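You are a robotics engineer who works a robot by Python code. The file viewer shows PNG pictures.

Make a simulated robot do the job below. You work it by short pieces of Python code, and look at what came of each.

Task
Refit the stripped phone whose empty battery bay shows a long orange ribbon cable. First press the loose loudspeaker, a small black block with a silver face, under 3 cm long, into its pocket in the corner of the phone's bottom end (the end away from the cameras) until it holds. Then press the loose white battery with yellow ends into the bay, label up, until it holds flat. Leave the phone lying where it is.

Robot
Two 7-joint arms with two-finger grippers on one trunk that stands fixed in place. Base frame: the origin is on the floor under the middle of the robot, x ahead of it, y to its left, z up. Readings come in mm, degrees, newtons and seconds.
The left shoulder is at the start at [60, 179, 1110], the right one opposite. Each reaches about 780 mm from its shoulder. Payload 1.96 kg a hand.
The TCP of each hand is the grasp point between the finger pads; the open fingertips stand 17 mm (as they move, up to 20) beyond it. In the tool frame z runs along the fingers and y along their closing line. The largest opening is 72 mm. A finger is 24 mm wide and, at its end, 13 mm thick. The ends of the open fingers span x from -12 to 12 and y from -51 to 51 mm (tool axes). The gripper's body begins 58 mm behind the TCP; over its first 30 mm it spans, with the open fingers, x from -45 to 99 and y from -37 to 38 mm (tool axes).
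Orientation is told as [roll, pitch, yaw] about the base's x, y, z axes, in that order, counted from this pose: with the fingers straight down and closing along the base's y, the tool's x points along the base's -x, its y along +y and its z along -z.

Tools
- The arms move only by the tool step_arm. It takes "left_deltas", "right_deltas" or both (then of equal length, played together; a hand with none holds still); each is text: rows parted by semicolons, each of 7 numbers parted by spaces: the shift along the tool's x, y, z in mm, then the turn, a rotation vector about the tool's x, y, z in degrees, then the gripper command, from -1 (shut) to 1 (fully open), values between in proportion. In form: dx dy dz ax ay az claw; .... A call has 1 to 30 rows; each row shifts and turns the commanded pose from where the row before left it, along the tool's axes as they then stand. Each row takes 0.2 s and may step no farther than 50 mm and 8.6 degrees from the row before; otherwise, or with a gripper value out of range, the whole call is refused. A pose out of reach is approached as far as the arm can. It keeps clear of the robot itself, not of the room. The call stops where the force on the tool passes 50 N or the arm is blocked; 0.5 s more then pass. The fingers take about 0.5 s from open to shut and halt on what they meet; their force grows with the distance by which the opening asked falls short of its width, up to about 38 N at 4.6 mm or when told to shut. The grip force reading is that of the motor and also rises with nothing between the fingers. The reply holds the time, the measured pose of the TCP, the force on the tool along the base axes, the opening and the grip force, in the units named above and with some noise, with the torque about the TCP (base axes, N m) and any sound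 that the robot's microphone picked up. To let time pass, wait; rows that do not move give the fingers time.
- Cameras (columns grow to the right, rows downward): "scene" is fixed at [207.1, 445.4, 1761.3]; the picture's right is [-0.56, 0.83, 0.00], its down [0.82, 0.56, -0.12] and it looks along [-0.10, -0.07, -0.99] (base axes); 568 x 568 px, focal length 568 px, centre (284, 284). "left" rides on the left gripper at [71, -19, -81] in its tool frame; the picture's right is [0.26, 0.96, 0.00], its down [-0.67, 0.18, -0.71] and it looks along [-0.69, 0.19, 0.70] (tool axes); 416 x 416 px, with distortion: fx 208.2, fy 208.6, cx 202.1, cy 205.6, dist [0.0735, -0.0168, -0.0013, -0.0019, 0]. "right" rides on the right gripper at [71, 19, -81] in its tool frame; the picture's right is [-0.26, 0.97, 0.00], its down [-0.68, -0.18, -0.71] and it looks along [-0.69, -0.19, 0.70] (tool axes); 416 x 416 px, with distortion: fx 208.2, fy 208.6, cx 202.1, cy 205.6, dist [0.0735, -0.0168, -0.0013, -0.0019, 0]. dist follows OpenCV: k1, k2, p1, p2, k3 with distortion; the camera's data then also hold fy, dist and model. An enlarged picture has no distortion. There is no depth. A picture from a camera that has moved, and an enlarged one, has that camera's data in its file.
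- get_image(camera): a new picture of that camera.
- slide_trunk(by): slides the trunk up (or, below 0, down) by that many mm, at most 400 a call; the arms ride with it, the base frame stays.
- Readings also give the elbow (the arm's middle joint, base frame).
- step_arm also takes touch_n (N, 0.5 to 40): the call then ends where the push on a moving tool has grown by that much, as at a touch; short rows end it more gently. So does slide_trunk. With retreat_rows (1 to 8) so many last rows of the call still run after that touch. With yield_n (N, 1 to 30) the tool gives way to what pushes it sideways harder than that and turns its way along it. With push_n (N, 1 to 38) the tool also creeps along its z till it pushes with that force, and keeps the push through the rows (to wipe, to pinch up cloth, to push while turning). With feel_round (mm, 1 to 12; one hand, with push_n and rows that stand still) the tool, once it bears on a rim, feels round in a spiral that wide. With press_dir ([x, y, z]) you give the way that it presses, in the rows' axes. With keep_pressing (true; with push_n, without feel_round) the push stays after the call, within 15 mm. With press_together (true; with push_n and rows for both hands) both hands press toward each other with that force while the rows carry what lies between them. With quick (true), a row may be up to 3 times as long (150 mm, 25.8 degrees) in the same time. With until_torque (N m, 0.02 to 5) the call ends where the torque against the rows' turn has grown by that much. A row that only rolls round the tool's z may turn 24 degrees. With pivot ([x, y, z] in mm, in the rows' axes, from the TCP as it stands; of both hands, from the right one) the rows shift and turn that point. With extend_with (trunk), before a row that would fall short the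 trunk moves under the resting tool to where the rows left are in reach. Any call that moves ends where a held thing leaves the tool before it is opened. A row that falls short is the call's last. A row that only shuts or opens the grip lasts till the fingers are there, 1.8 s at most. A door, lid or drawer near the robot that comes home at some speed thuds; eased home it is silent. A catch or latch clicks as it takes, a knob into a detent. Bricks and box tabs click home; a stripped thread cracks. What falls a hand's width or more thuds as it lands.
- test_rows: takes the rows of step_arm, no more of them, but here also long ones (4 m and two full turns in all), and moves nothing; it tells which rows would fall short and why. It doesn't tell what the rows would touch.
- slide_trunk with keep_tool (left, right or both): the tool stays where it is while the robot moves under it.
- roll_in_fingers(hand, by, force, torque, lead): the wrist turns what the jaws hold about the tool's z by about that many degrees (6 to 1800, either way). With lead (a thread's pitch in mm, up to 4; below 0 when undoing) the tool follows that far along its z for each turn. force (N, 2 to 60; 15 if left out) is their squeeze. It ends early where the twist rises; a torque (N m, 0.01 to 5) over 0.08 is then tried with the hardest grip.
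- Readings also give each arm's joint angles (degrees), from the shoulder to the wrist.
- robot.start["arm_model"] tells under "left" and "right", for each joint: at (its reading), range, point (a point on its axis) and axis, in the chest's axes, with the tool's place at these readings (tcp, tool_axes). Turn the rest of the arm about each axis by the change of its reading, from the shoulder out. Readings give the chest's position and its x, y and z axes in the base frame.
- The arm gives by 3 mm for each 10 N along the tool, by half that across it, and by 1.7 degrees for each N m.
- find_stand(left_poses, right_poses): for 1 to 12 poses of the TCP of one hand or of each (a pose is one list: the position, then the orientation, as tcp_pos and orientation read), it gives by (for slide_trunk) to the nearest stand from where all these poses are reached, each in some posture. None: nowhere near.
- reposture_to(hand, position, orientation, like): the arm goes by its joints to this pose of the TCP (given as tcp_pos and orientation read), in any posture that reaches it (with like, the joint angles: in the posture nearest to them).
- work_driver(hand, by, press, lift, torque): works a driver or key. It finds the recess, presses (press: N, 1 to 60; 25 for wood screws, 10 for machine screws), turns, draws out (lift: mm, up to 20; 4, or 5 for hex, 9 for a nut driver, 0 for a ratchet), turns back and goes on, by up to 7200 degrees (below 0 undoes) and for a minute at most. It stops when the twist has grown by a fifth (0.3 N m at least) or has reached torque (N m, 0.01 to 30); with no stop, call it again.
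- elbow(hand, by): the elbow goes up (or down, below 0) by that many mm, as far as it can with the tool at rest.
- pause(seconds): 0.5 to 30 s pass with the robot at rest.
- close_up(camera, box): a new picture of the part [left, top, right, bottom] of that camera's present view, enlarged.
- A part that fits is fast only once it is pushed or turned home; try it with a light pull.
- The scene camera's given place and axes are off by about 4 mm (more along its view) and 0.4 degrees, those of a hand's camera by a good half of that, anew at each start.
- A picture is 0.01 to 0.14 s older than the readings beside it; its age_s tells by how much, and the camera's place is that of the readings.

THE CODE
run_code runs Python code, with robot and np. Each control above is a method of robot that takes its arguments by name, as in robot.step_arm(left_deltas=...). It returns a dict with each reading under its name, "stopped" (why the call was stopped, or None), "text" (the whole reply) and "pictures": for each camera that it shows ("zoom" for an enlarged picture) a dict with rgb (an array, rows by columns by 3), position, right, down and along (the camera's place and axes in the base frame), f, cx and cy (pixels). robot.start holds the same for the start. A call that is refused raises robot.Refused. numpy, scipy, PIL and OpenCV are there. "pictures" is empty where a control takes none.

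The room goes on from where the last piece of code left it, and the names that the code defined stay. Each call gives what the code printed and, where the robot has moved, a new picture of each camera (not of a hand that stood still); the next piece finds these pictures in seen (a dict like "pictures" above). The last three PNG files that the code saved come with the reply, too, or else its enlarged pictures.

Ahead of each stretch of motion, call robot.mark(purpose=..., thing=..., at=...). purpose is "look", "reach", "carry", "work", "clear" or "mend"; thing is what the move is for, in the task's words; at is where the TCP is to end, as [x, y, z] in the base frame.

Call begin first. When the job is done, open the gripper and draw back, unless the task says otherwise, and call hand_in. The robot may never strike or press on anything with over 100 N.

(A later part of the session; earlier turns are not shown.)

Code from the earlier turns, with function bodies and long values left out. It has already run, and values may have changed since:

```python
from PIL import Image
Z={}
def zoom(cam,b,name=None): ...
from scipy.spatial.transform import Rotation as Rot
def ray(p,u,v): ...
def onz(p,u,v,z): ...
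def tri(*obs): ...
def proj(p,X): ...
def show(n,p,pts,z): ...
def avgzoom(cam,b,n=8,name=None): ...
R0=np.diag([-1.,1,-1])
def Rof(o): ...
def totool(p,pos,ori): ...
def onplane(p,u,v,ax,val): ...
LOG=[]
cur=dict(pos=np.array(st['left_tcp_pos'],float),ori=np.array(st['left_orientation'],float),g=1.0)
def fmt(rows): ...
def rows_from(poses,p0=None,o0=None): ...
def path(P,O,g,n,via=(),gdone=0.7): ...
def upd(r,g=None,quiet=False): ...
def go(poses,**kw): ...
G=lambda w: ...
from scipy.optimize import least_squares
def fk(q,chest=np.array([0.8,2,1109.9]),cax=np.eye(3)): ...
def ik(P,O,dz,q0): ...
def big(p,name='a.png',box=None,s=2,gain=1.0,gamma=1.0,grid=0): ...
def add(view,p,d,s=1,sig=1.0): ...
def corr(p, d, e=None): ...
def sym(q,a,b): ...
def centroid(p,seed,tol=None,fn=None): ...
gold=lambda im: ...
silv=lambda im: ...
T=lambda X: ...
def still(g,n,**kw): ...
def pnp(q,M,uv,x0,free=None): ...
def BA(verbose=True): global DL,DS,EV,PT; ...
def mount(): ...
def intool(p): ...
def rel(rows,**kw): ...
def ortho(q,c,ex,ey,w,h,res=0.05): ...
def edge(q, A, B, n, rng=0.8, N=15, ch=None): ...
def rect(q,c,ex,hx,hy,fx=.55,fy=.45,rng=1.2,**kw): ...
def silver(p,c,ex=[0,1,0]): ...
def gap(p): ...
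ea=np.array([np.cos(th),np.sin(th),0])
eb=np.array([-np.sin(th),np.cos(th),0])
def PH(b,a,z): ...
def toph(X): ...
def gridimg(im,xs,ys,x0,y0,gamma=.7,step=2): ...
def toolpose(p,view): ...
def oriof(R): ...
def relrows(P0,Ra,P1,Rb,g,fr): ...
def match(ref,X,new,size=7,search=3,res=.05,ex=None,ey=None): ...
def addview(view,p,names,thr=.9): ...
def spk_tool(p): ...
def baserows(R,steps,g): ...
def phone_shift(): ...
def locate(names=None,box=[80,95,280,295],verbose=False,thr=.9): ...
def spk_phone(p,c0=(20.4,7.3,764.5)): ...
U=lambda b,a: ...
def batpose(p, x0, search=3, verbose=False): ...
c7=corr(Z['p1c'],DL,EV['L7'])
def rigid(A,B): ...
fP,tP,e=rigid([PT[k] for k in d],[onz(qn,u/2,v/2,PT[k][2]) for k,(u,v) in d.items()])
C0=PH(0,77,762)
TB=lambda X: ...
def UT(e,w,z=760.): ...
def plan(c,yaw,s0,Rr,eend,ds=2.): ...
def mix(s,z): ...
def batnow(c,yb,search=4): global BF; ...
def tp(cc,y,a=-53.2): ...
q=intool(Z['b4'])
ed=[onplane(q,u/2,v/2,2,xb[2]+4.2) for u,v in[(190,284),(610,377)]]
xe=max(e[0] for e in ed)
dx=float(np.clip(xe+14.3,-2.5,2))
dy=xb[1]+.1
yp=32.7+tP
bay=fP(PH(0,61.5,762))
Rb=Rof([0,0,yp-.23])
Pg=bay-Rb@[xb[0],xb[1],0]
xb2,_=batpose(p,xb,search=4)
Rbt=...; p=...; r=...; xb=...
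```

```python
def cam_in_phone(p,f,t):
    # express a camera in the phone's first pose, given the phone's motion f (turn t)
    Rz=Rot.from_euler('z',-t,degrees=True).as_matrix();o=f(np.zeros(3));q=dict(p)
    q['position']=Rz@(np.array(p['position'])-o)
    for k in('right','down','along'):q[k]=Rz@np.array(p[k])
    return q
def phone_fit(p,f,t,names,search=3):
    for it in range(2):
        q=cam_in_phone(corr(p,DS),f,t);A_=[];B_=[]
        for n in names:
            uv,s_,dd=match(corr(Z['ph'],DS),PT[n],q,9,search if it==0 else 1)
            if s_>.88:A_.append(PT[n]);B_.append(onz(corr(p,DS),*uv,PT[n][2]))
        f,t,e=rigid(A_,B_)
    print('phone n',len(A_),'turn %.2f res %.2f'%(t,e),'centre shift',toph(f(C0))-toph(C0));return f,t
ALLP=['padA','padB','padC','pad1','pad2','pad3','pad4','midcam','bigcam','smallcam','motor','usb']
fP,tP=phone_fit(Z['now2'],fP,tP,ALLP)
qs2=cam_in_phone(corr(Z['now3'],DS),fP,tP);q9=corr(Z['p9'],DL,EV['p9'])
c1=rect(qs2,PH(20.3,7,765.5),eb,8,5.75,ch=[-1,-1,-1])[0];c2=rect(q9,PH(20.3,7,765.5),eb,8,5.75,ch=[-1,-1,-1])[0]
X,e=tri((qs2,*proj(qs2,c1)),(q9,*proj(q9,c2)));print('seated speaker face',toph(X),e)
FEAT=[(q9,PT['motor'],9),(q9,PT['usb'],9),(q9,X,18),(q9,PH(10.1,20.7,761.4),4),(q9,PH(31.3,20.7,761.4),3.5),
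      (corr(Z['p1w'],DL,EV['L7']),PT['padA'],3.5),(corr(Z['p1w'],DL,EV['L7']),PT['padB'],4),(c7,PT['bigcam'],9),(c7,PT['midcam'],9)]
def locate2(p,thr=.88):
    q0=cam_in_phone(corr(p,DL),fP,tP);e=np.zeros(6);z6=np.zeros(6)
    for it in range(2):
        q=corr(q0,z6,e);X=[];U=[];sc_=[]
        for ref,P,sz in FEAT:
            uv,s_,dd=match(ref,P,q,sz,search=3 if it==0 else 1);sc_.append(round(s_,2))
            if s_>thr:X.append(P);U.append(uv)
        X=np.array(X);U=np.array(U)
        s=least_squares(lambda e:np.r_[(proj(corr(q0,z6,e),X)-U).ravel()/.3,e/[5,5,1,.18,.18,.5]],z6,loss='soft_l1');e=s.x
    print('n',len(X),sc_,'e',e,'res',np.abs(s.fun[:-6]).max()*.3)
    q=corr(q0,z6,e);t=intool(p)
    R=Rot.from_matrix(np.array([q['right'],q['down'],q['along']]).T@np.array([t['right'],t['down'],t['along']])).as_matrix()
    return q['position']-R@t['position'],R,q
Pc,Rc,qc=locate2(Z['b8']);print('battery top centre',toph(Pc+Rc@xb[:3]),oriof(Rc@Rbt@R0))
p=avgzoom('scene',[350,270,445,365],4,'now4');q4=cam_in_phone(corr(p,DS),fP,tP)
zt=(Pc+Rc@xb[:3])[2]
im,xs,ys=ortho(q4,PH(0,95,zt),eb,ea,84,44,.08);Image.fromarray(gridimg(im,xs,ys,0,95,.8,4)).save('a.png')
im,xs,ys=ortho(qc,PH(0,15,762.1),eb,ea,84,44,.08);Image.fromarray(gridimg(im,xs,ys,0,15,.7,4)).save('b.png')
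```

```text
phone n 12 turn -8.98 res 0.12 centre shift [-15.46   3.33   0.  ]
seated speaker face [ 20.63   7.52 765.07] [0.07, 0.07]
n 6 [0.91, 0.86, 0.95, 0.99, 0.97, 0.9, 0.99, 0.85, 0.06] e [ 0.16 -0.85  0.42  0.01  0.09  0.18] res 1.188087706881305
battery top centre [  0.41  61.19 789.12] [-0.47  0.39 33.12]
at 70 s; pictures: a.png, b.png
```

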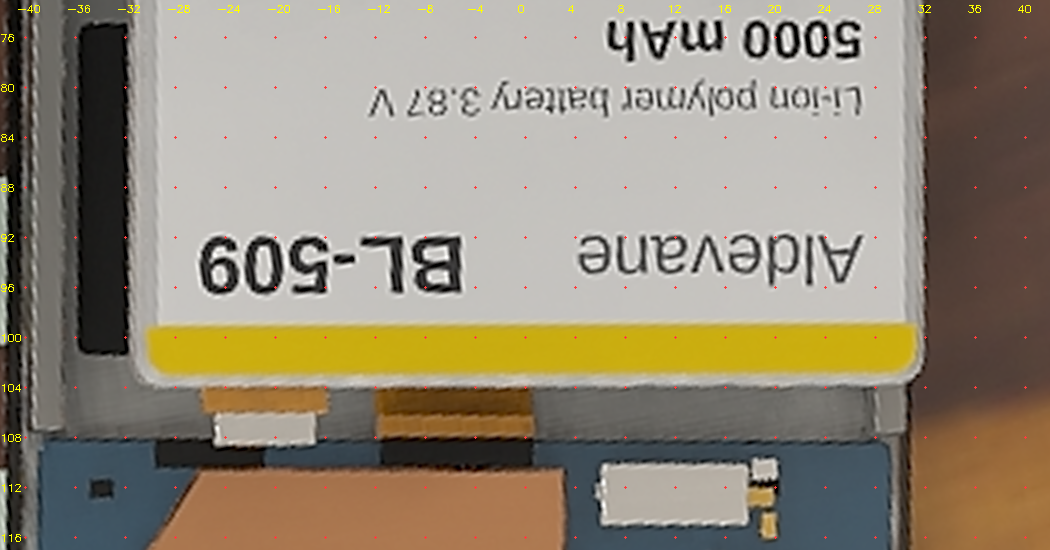

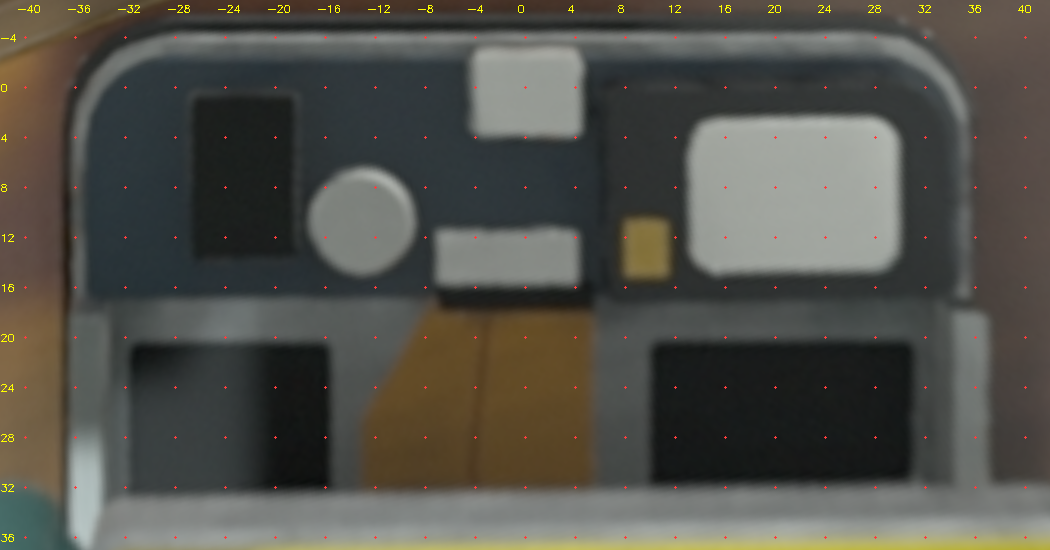

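```python
FAR=xb[:3]+Rbt@[42.5,0,-4.2];NEAR=xb[:3]+Rbt@[-42.5,0,-4.2];print(FAR,NEAR)
Rbat=Rot.from_euler('z',32.7,degrees=True).as_matrix()@Rot.from_euler('y',7,degrees=True).as_matrix()
Rt=Rbat@Rbt.T;Pt=PH(0,103.7,767.5)-Rt@FAR;print(Pt,oriof(Rt),toph(Pt+Rt@NEAR),toph(Pt+Rt@[0,38,19.9]))
r=rel(relrows(Pc,Rc,Pt,Rt,-1,[.15,.45,.75,.93,1]))
def batstate():
    global Pc,Rc,qc
    p=avgzoom('left',[70,50,320,300],4,'b9');Pc,Rc,qc=locate2(p)
    print('far',toph(Pc+Rc@FAR),'near',toph(Pc+Rc@NEAR),'tips',toph(Pc+Rc@[0,38,19.9]),toph(Pc+Rc@[0,-38,19.9]),oriof(Rc@Rbt@R0))
    big(p,'a.png',gamma=.7)
    p=avgzoom('scene',[350,270,445,365],4,'now4');q4=cam_in_phone(corr(p,DS),fP,tP)
    im,xs,ys=ortho(q4,PH(0,105,(Pc+Rc@FAR)[2]+4),eb,ea,84,54,.08);Image.fromarray(gridimg(im,xs,ys,0,105,.8,4)).save('b.png')
batstate()
```

```text
[-72.53   0.1   12.91] [12.47 -0.23 12.86]
[  1.09 561.39 789.11] [ 0.27  6.97 32.48] [ -0.15  19.33 777.86] [ 38.09  30.96 769.53]
t: 71.0
left_tcp_pos: [9.4, 556.5, 789.0]
left_orientation: [0.3, 6.7, 23.1]
left_force: [-0.3, -0.6, -0.2]
left_moment: [-0.03, 0.01, -0.03]
left_width: 63.1
left_grip_force: 38.1
left_joint angles: [91.1, 68.5, -3.8, 95.3, -9.0, 18.5, -60.9]
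left_elbow: [54.5, 440.0, 1267.6]
left joints allow a turn about the tool's z of: [150.0, -290.0]
chest position: [0.1, 2.1, 1199.9]
n 9 [0.93, 0.89, 0.95, 0.98, 0.97, 0.89, 0.99, 0.9, 0.93] e [ 0.33 -0.6   0.3   0.03 -0.05  0.04] res 1.2573876421841987
far [ -0.76 104.45 767.72] near [ -0.38  20.04 777.74] tips [ 37.77  31.93 769.39] [-38.23  31.27 769.18] [-0.1   6.77 32.34]
at 71 s; pictures: scene, left, a.png, b.png
```

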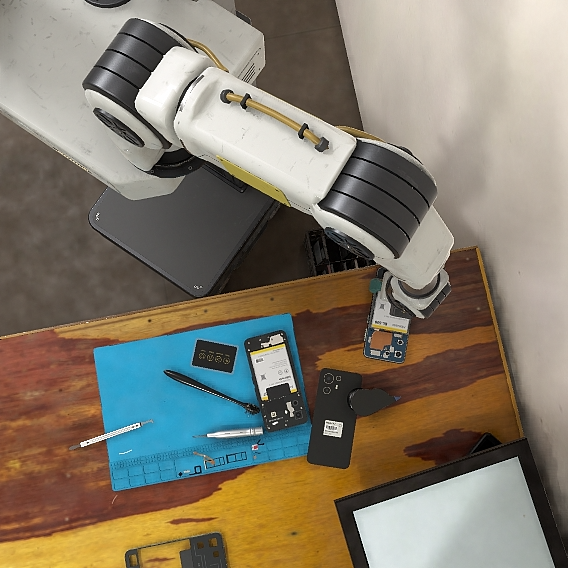

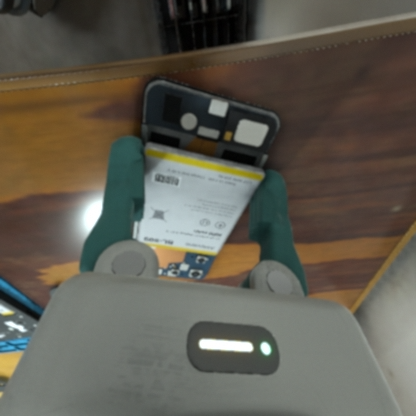

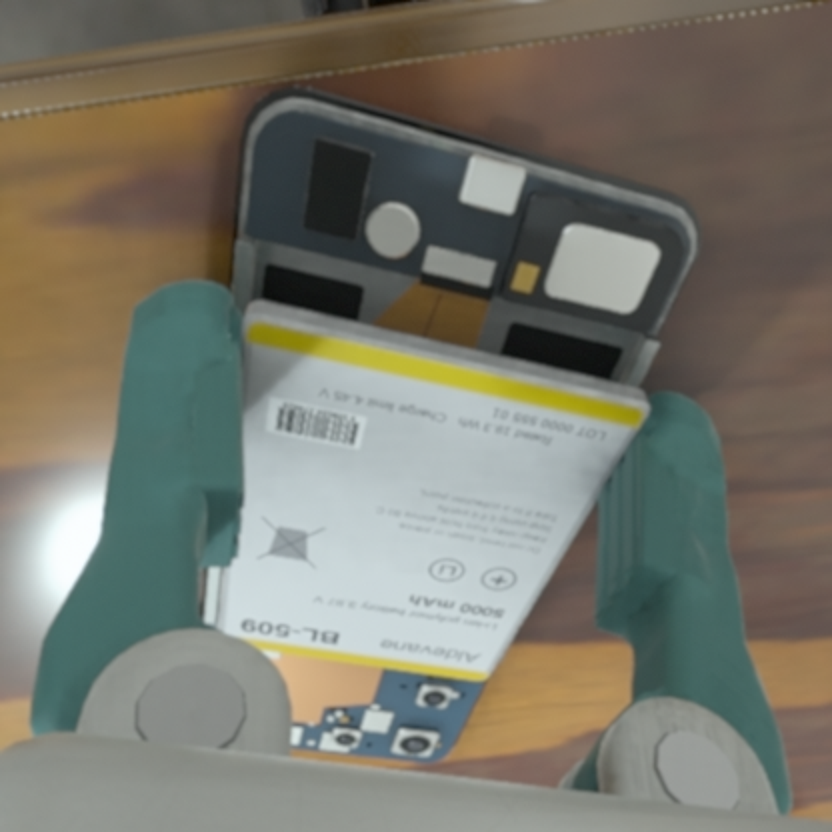

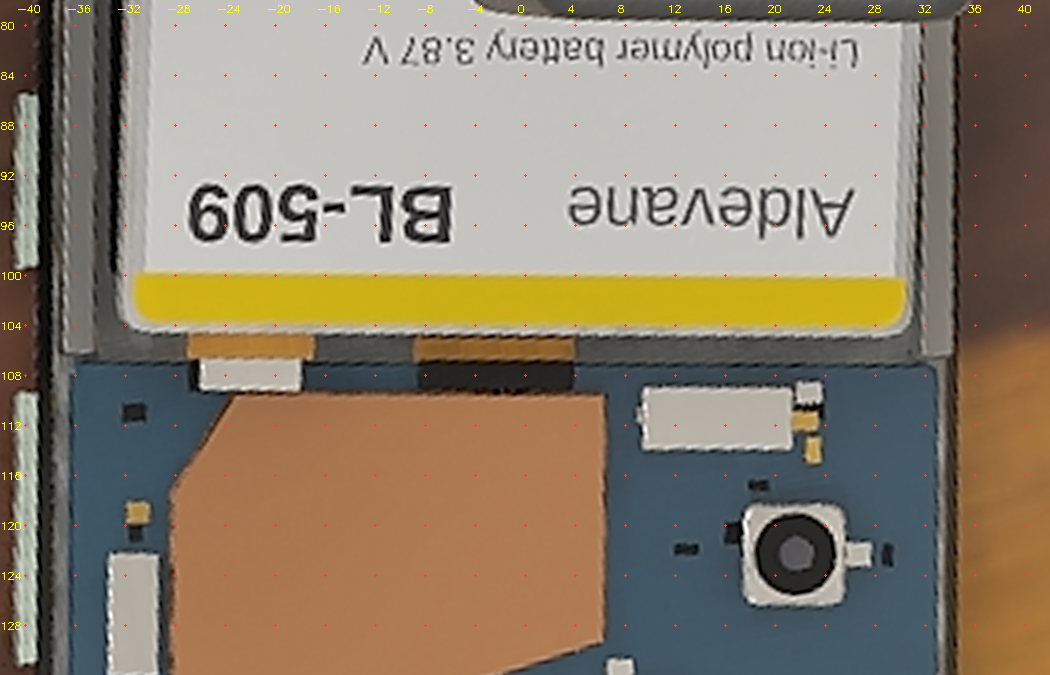

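```python
Rbat=Rot.from_euler('z',32.7,degrees=True).as_matrix()@Rot.from_euler('y',7.6,degrees=True).as_matrix()
Rt=Rbat@Rbt.T;Pt=PH(0,103.7,766.3)-Rt@FAR
rows=relrows(Pc,Rc,Pt,Rt,-1,[.55,1])+baserows(Rt,[[0,0,-.7]]*5,-1)
r=rel(rows,touch_n=2)
batstate()
```

```text
t: 73.2
left_tcp_pos: [9.7, 556.7, 784.5]
left_orientation: [0.6, 7.4, 23.6]
left_force: [-0.1, 0.1, -1.5]
left_moment: [-0.05, -0.01, -0.01]
left_width: 63.1
left_grip_force: 37.2
left_joint angles: [90.0, 69.4, -4.6, 94.6, -8.8, 18.4, -59.7]
left_elbow: [57.7, 442.9, 1262.7]
left joints allow a turn about the tool's z of: [150.0, -290.0]
chest position: [0.0, 2.1, 1199.9]
stopped in row 7 (left hand): the force on the tool changed by as much as was asked; the commanded pose now lies on the row's line, as far along as the tool got
n 8 [0.94, 0.9, 0.95, 0.98, 0.96, 0.91, 0.98, 0.85, 0.94] e [ 0.05 -0.6   0.64 -0.13  0.11  0.09] res 1.343233725586117
far [  0.03 103.78 762.75] near [ -0.41  19.54 774.08] tips [ 37.89  30.95 765.77] [-38.11  30.97 765.12] [ 0.23  7.66 32.9 ]
at 73 s; pictures: scene, left, a.png, b.png
```

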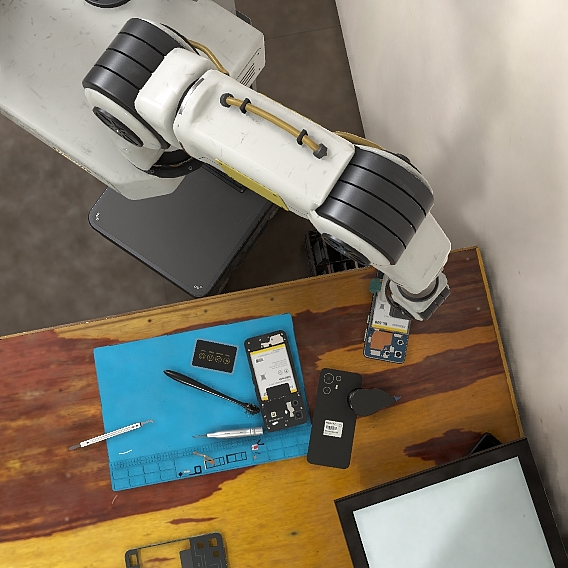

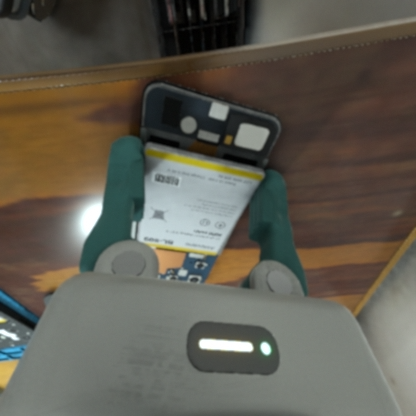

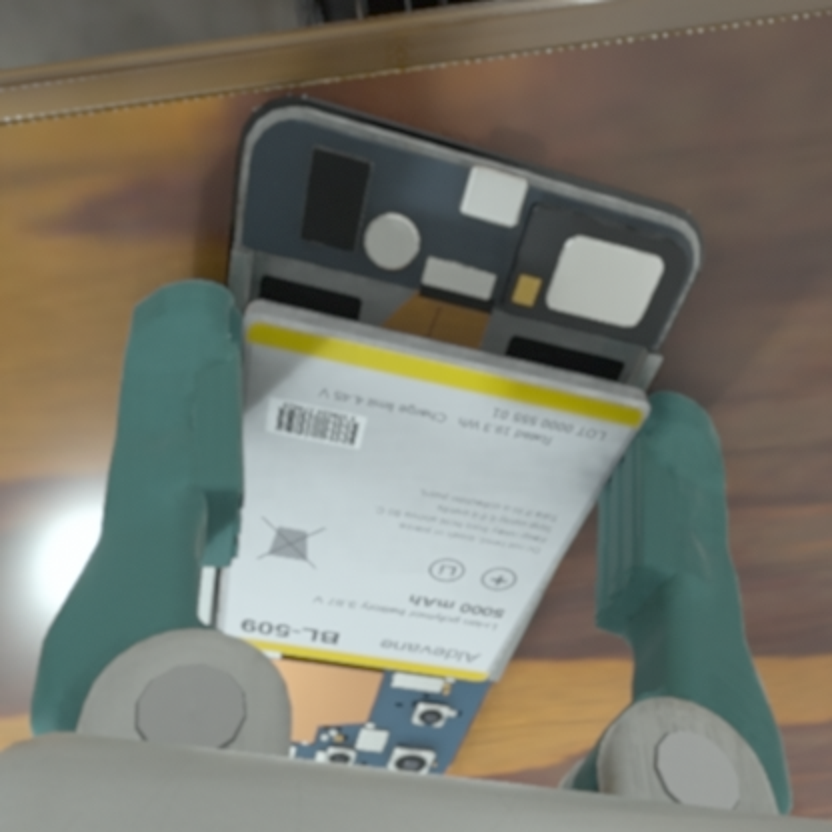

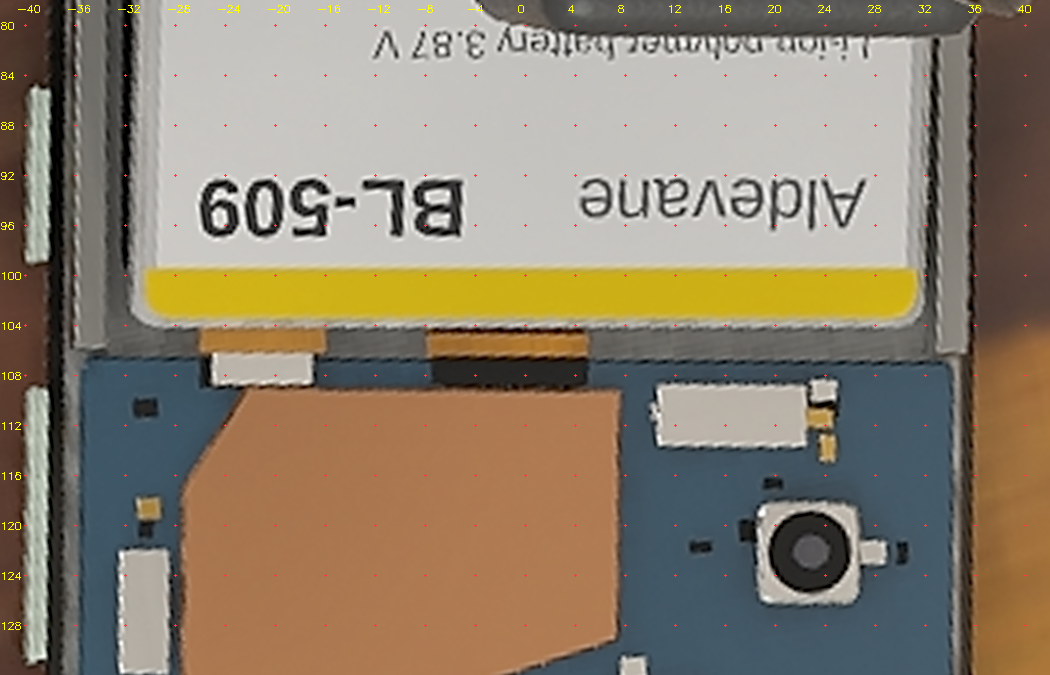

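```python
r=still(1,2)
def batinbay(z0=766.5):
    global Pc,Rc,qc,fP,tP
    ps=avgzoom('scene',[350,260,460,370],4,'now5')
    fP,tP=phone_fit(ps,fP,tP,['midcam','bigcam','smallcam','motor','usb','k1','k2'])
    p=avgzoom('left',[70,50,320,300],4,'b9');Pc,Rc,qc=locate2(p);big(p,'a.png',gamma=.7)
    Rb0=Rc.T@Rot.from_euler('z',32.7,degrees=True).as_matrix()
    x,R=batpose(p,[*((PH(0,61.5,z0)-Pc)@Rc),*Rot.from_matrix(Rb0@R0.T).as_rotvec(degrees=True)],search=4)
    print('battery top centre',toph(Pc+Rc@x[:3]),Rot.from_matrix(Rc@R).as_euler('xyz',degrees=True))
    big(ps,'b.png',s=2,gamma=.8)
PT['k1']=PH(-29.5,111,762.7);PT['k2']=PH(-22,146,763.5)
batinbay()
```

```text
t: 74.2
left_tcp_pos: [8.4, 556.5, 785.1]
left_orientation: [0.6, 7.5, 23.6]
left_force: [-0.4, -0.4, -0.2]
left_mean force: [-0.01, -0.13, -0.27]
left_moment: [-0.02, 0.01, -0.03]
left_width: 72.3
left_grip_force: 0.1
left_joint angles: [90.0, 69.2, -4.7, 94.6, -8.8, 18.6, -59.8]
left_elbow: [56.8, 440.9, 1264.8]
left joints allow a turn about the tool's z of: [150.0, -290.0]
chest position: [0.0, 2.1, 1199.9]
phone n 5 turn -9.42 res 0.04 centre shift [-14.75   3.47   0.  ]
n 5 [0.97, 0.92, 0.96, -0.31, -0.3, 0.19, -0.3, 0.89, 0.93] e [ 0.56  0.39  0.01 -0.07  0.02 -0.05] res 0.7372614398886981
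battery n 10 [-30.36   0.02  14.87   0.62  -7.69   0.42] res 0.15622344838362778
battery top centre [ -0.13  61.6  766.93] [-0.14 -0.09 32.47]
at 74 s; pictures: scene, left, a.png, b.png
```

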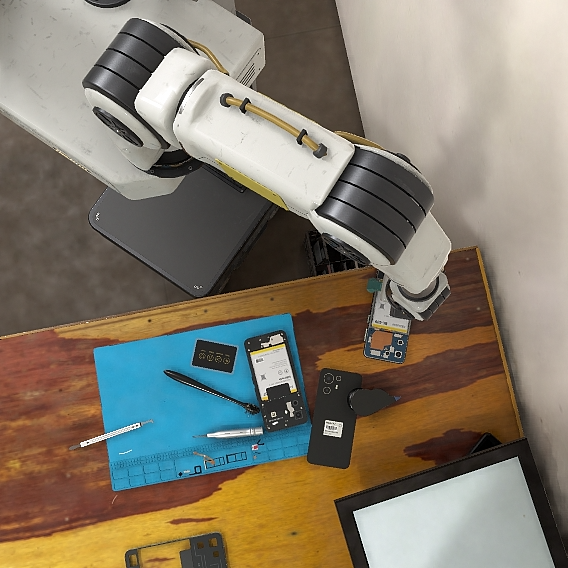

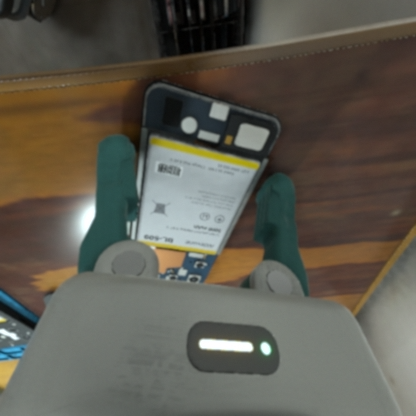

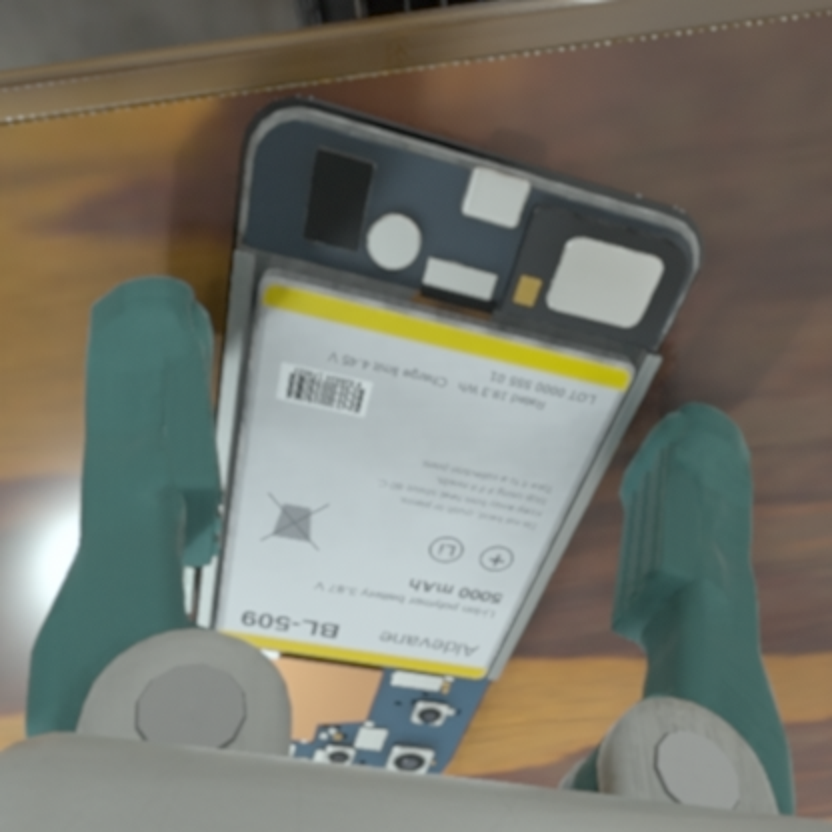

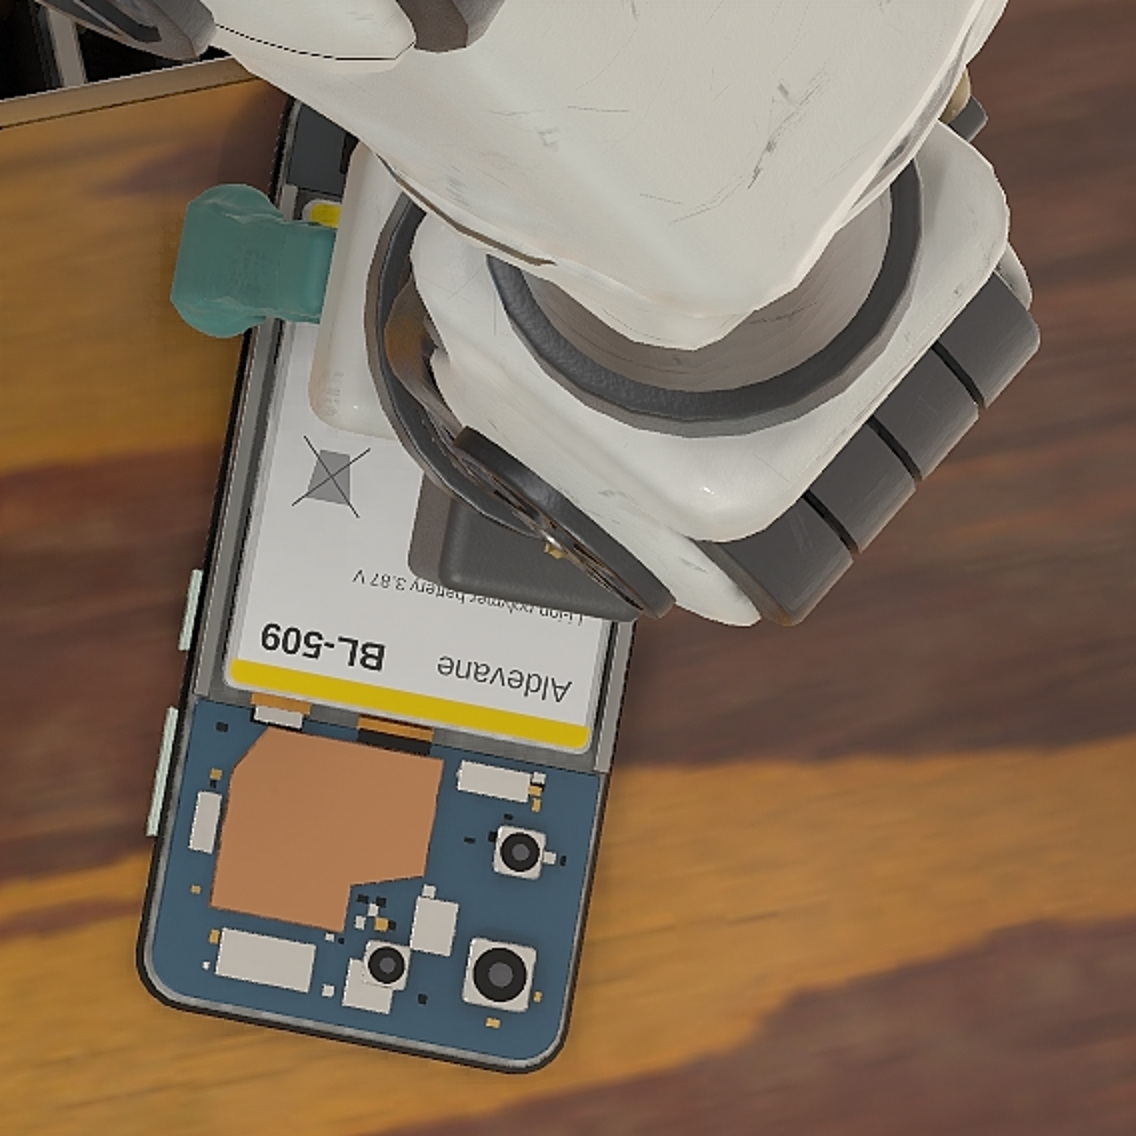

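```python
Rt=Rof([0,0,32.7]);Pt=PH(0,61.5,792)
robot.mark(purpose='work',thing='battery',at=[float(x) for x in fP(PH(0,61.5,786))])
P0=Pc.copy();P=Pt;o0=oriof(Rc);o1=np.array([0,0,32.7]);g=G(16)
pz=[(*mix(0,789.5),1),(*mix(.1,795),1),(*mix(.35,797.5),g),(*mix(.65,797.5),g),(*mix(.9,795.5),g),(*mix(1,792),g)]
r=rel(rows_from(pz,P0,o0))
r=rel([[0,0,1.5,0,0,0,g]]*2+[[0,0,1,0,0,0,g]]*9,touch_n=10)
if 'snap' not in r['text']: r=still(g,8,push_n=14)
p=avgzoom('left',[70,20,330,280],4,'b10');big(p,gamma=.7)
```

```text
t: 75.8
left_tcp_pos: [34.1, 567.8, 791.4]
left_orientation: [-0.3, 0.0, 23.5]
left_force: [-0.1, 0.2, 0.5]
left_moment: [0.01, -0.01, -0.03]
left_width: 16.5
left_grip_force: 0.0
left_joint angles: [96.3, 67.9, 2.7, 94.9, -7.9, 17.5, -64.2]
left_elbow: [31.9, 439.5, 1270.9]
left joints allow a turn about the tool's z of: [150.0, -290.0]
chest position: [-0.1, 2.1, 1199.9]
t: 78.2
left_tcp_pos: [34.6, 568.6, 787.0]
left_orientation: [-0.2, -0.1, 23.5]
left_force: [-0.3, 1.0, 2.7]
left_moment: [0.02, -0.04, 0.03]
left_width: 16.5
left_grip_force: 0.0
left_joint angles: [96.3, 69.0, 2.7, 93.9, -7.9, 17.3, -64.2]
left_elbow: [33.2, 441.5, 1263.9]
left joints allow a turn about the tool's z of: [150.0, -290.0]
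chest position: [-0.1, 1.8, 1199.9]
heard: snap
stopped in row 10 (left hand): the force on the tool changed by as much as was asked; the commanded pose now lies on the row's line, as far along as the tool got
at 78 s; pictures: scene, left, a.png
```

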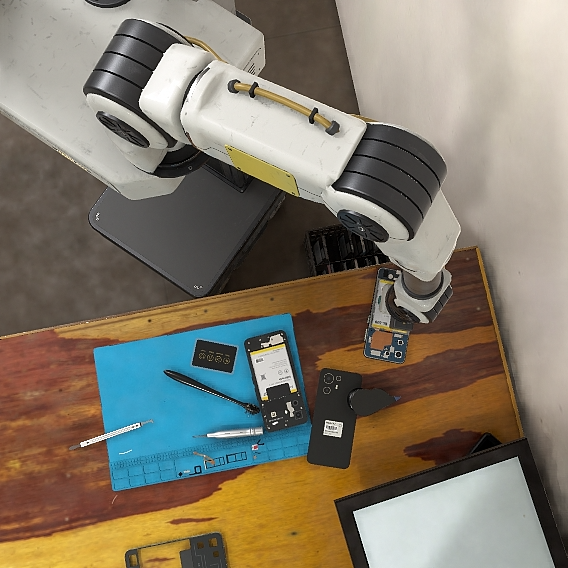

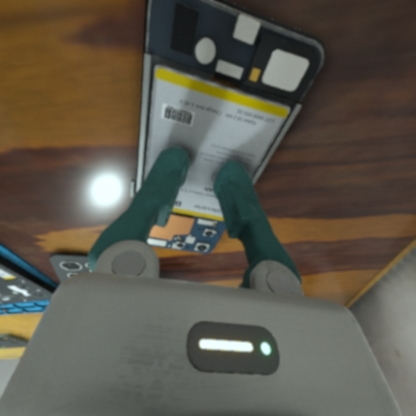

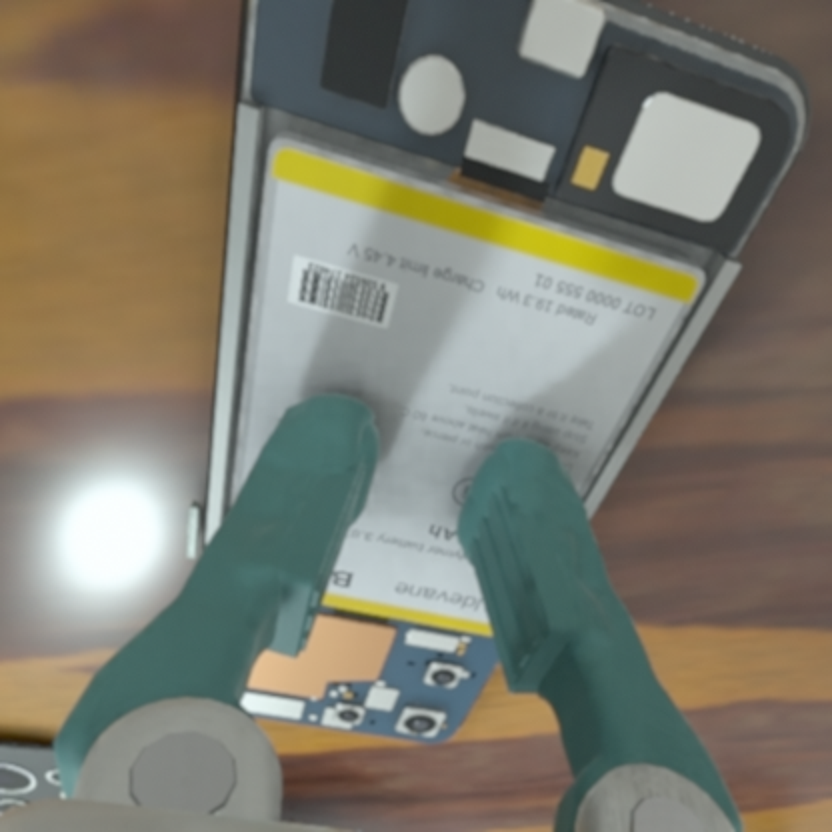

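```python
Pc,Rc,qc=locate2(Z['b10'],thr=.85);print(toph(Pc),oriof(Rc))
Rz=Rot.from_euler('z',tP,degrees=True).as_matrix()
robot.mark(purpose='mend',thing='phone',at=[float(x) for x in Pc])
rows=[[0,0,0,0,0,0,g]]*2+relrows(fP(Pc),Rz@Rc,Pc,Rc,g,[.08,.22,.4,.6,.78,.92,1])
r=rel(rows,push_n=6)
ps=avgzoom('scene',[350,260,460,370],4,'now6');big(ps,'b.png',s=2,gamma=.8)
```

```text
n 4 [0.98, 0.74, 0.96, -0.03, 0.61, 0.16, 0.15, 0.9, 0.94] e [ 0.45  0.18 -0.55 -0.14  0.07 -0.02] res 0.5504852501172195
[  0.44  61.59 786.47] [-0.27  0.05 32.97]
t: 80.3
left_tcp_pos: [26.2, 576.5, 785.9]
left_orientation: [-0.1, -0.2, 32.7]
left_force: [2.0, -0.6, 7.4]
left_moment: [0.04, -0.03, -0.07]
left_width: 15.9
left_grip_force: 0.1
left_joint angles: [96.7, 69.8, 1.8, 91.4, -4.3, 18.9, -59.2]
left_elbow: [32.8, 439.5, 1261.3]
left joints allow a turn about the tool's z of: [160.0, -280.0]
chest position: [0.3, 1.5, 1200.4]
at 80 s; pictures: scene, left, b.png
```

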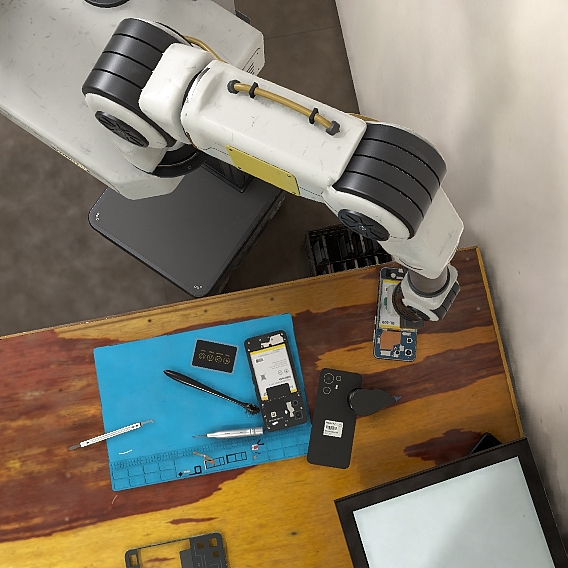

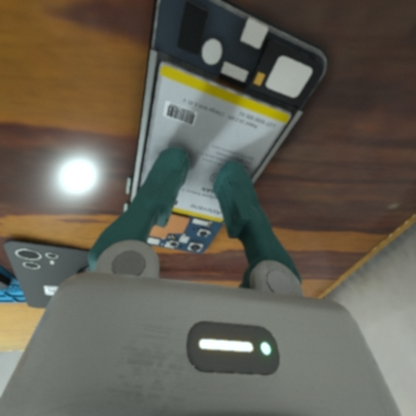

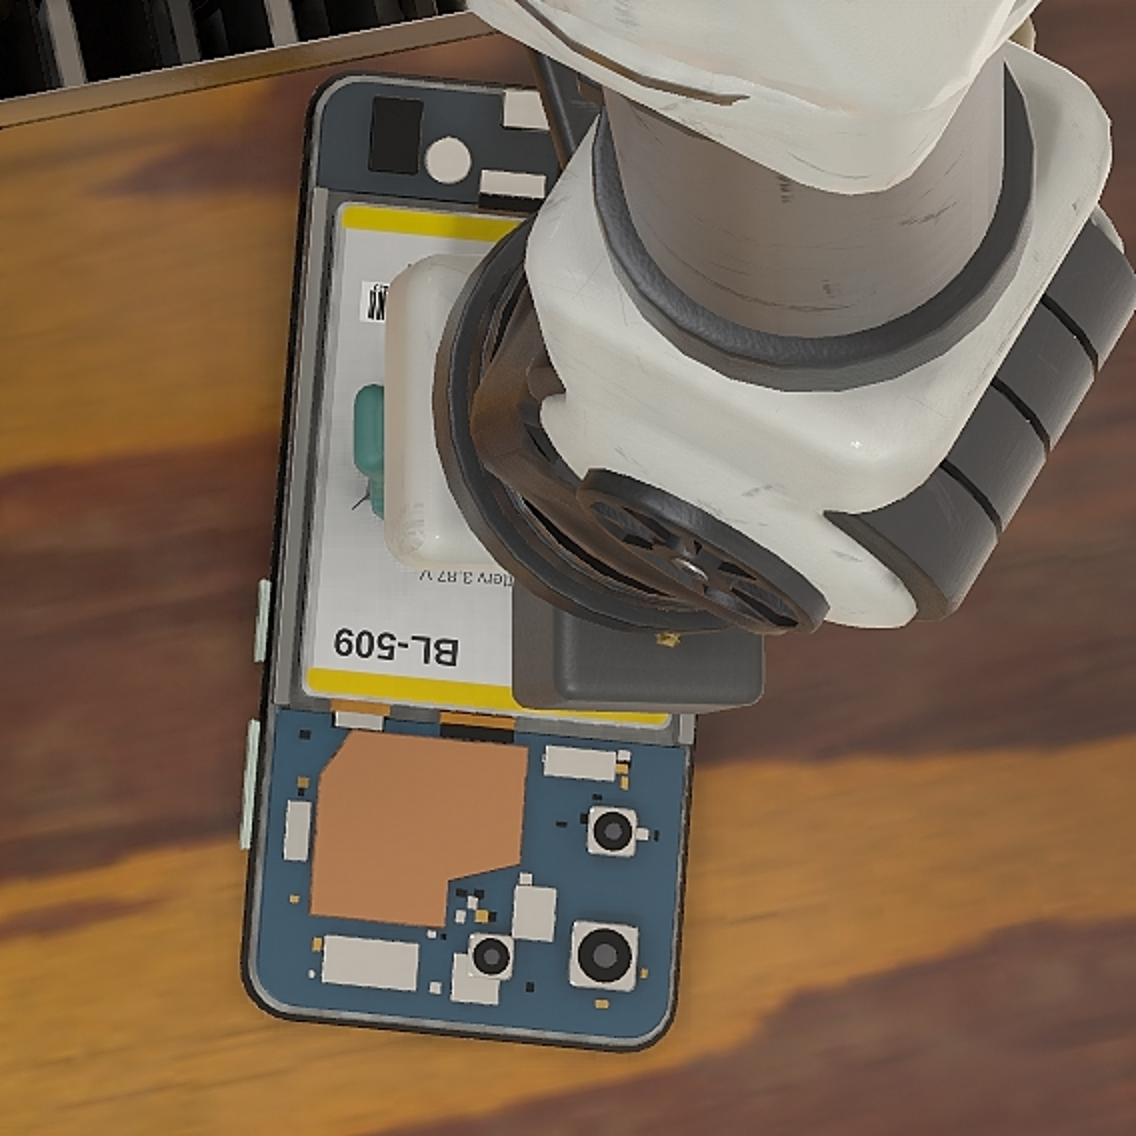

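```python
robot.mark(purpose='clear',thing='phone',at=[130,500,900])
P0=cur['pos'].copy();P=np.array([130,500,900.]);o0=cur['ori'].copy();o1=o0.copy()
pz=[(*mix(0,P0[2]+5),g),(*mix(0,P0[2]+16),g),(*mix(.05,822),1),(*mix(.2,845),1),(*mix(.43,867),1),(*mix(.67,884),1),(*mix(.86,894),1),(*mix(.97,899),1),(*mix(1,900),1)]
r=rel(rows_from(pz,P0,o0))
ps=avgzoom('scene',[345,258,455,368],6,'fin');big(ps,'a.png',s=2,gamma=.8)
qn=corr(Z['now6'],DS);d=dict(bigcam=(604,955),smallcam=(491,956),midcam=(612,831),motor=(448,160))
fP,tP,e=rigid([PT[k] for k in d],[onz(qn,u/2,v/2,PT[k][2]) for k,(u,v) in d.items()])
fP,tP=phone_fit(ps,fP,tP,['midcam','bigcam','smallcam','motor','usb','k1','k2'])
qf=cam_in_phone(corr(ps,DS),fP,tP)
a=rect(qf,PH(20.6,7.5,765.07),eb,8,5.75,ch=[-1,-1,-1]);print('speaker face',toph(a[0]),a[1:])
a=rect(qf,PH(0,61.5,765.8),ea,42.4,31.6,fx=.8,fy=.3,ch=[-1,-1,-1]);print('battery',toph(a[0]),a[1:])
BF=np.array([(-18.6,-25.8),(-24,-27),(18,-35),(23,-34),(-10,-32),(5,-32),(8,-12),(8,16),(-8,33),(-28,-39),(28,-39)])
x,R=batpose(Z['b10'],[0,-.4,20.5,0,0,0]);print('battery after the snap',toph(Pc+Rc@x[:3]),Rot.from_matrix(Rc@R).as_euler('xyz',degrees=True))
print([(l['t'],l.get('heard')) for l in LOG if 'heard' in l['text']])
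```

```text
t: 82.8
left_tcp_pos: [128.5, 499.4, 896.7]
left_orientation: [0.0, -0.1, 32.8]
left_force: [0.1, -0.1, 0.6]
left_moment: [0.03, 0.0, 0.0]
left_width: 71.7
left_grip_force: 0.1
left_joint angles: [78.4, 41.9, 0.4, 121.9, -0.5, 16.1, -44.8]
left_elbow: [101.7, 382.4, 1378.6]
left joints allow a turn about the tool's z of: [180.0, -270.0]
chest position: [0.5, 2.0, 1200.4]
phone n 6 turn -3.83 res 0.07 centre shift [-3.11  1.1   0.  ]
speaker face [ 20.66   7.39 765.07] (array([16.05, 11.57]), array([3.12, 0.05, 0.33, 0.55]))
battery [  0.    61.48 765.8 ] (array([85.14, 62.95]), array([-0.02, -2.33,  0.  ,  0.37]))
battery n 10 [-0.14 -0.57 20.31  0.54 -0.28  0.5 ] res 1.5576300213618879
battery after the snap [ -0.23  61.71 766.16] [-0.81 -0.24 32.47]
[(40.2, 'snap'), (78.2, 'snap')]
at 83 s; pictures: scene, left, a.png
```

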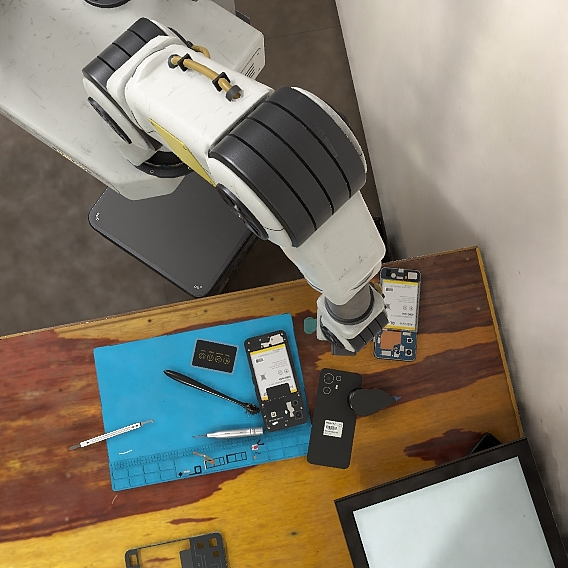

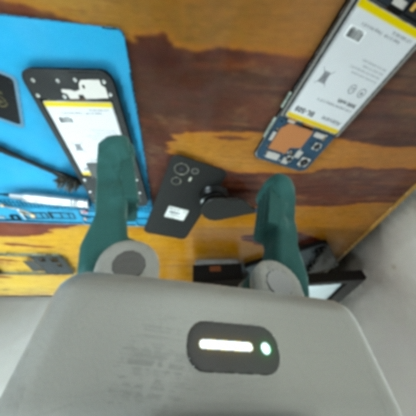

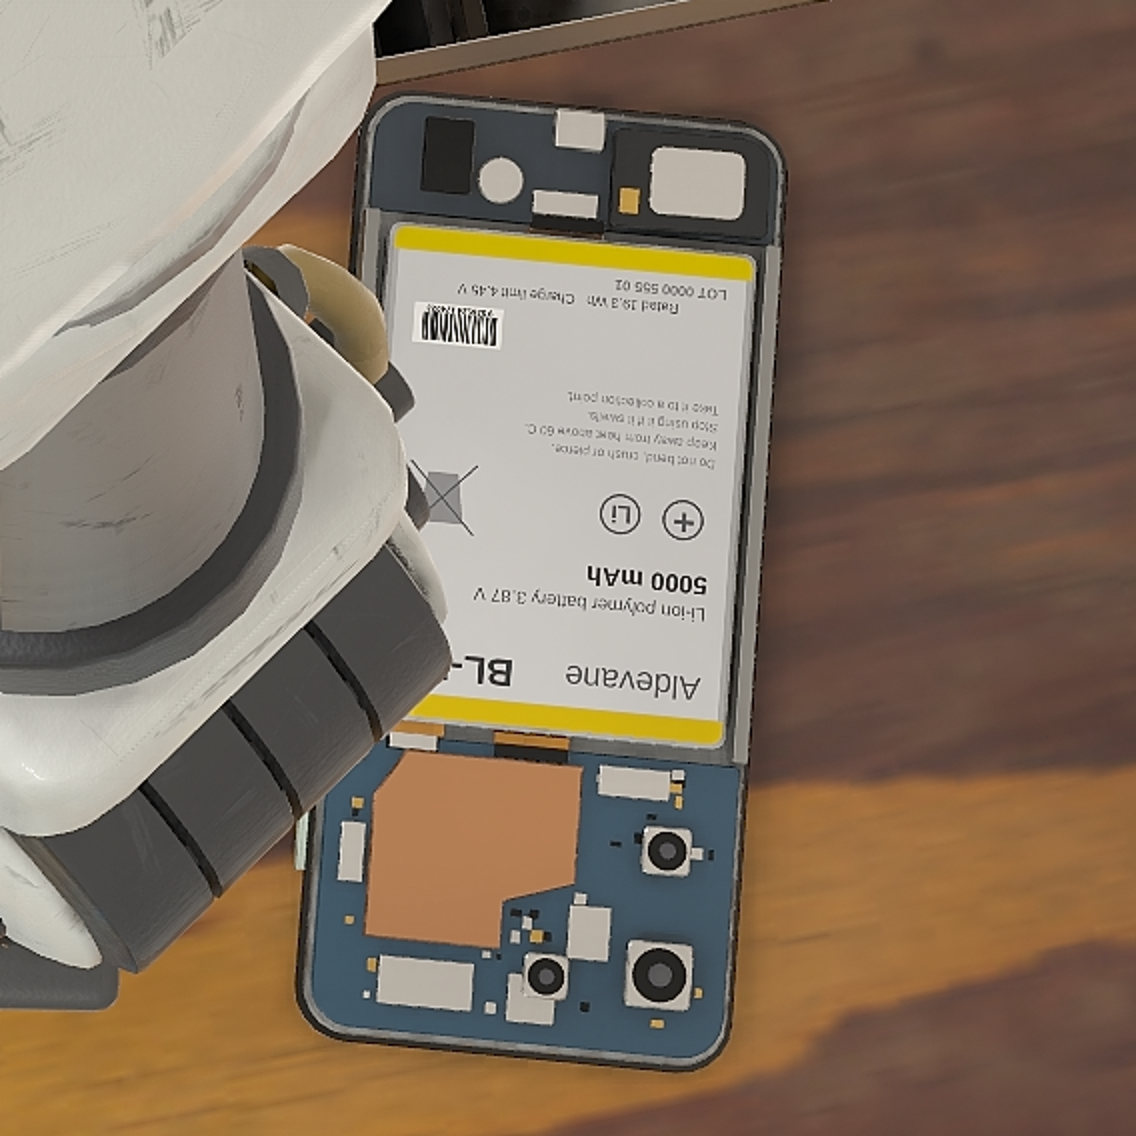

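Request:
hand_in()

```text
Handed in.
```

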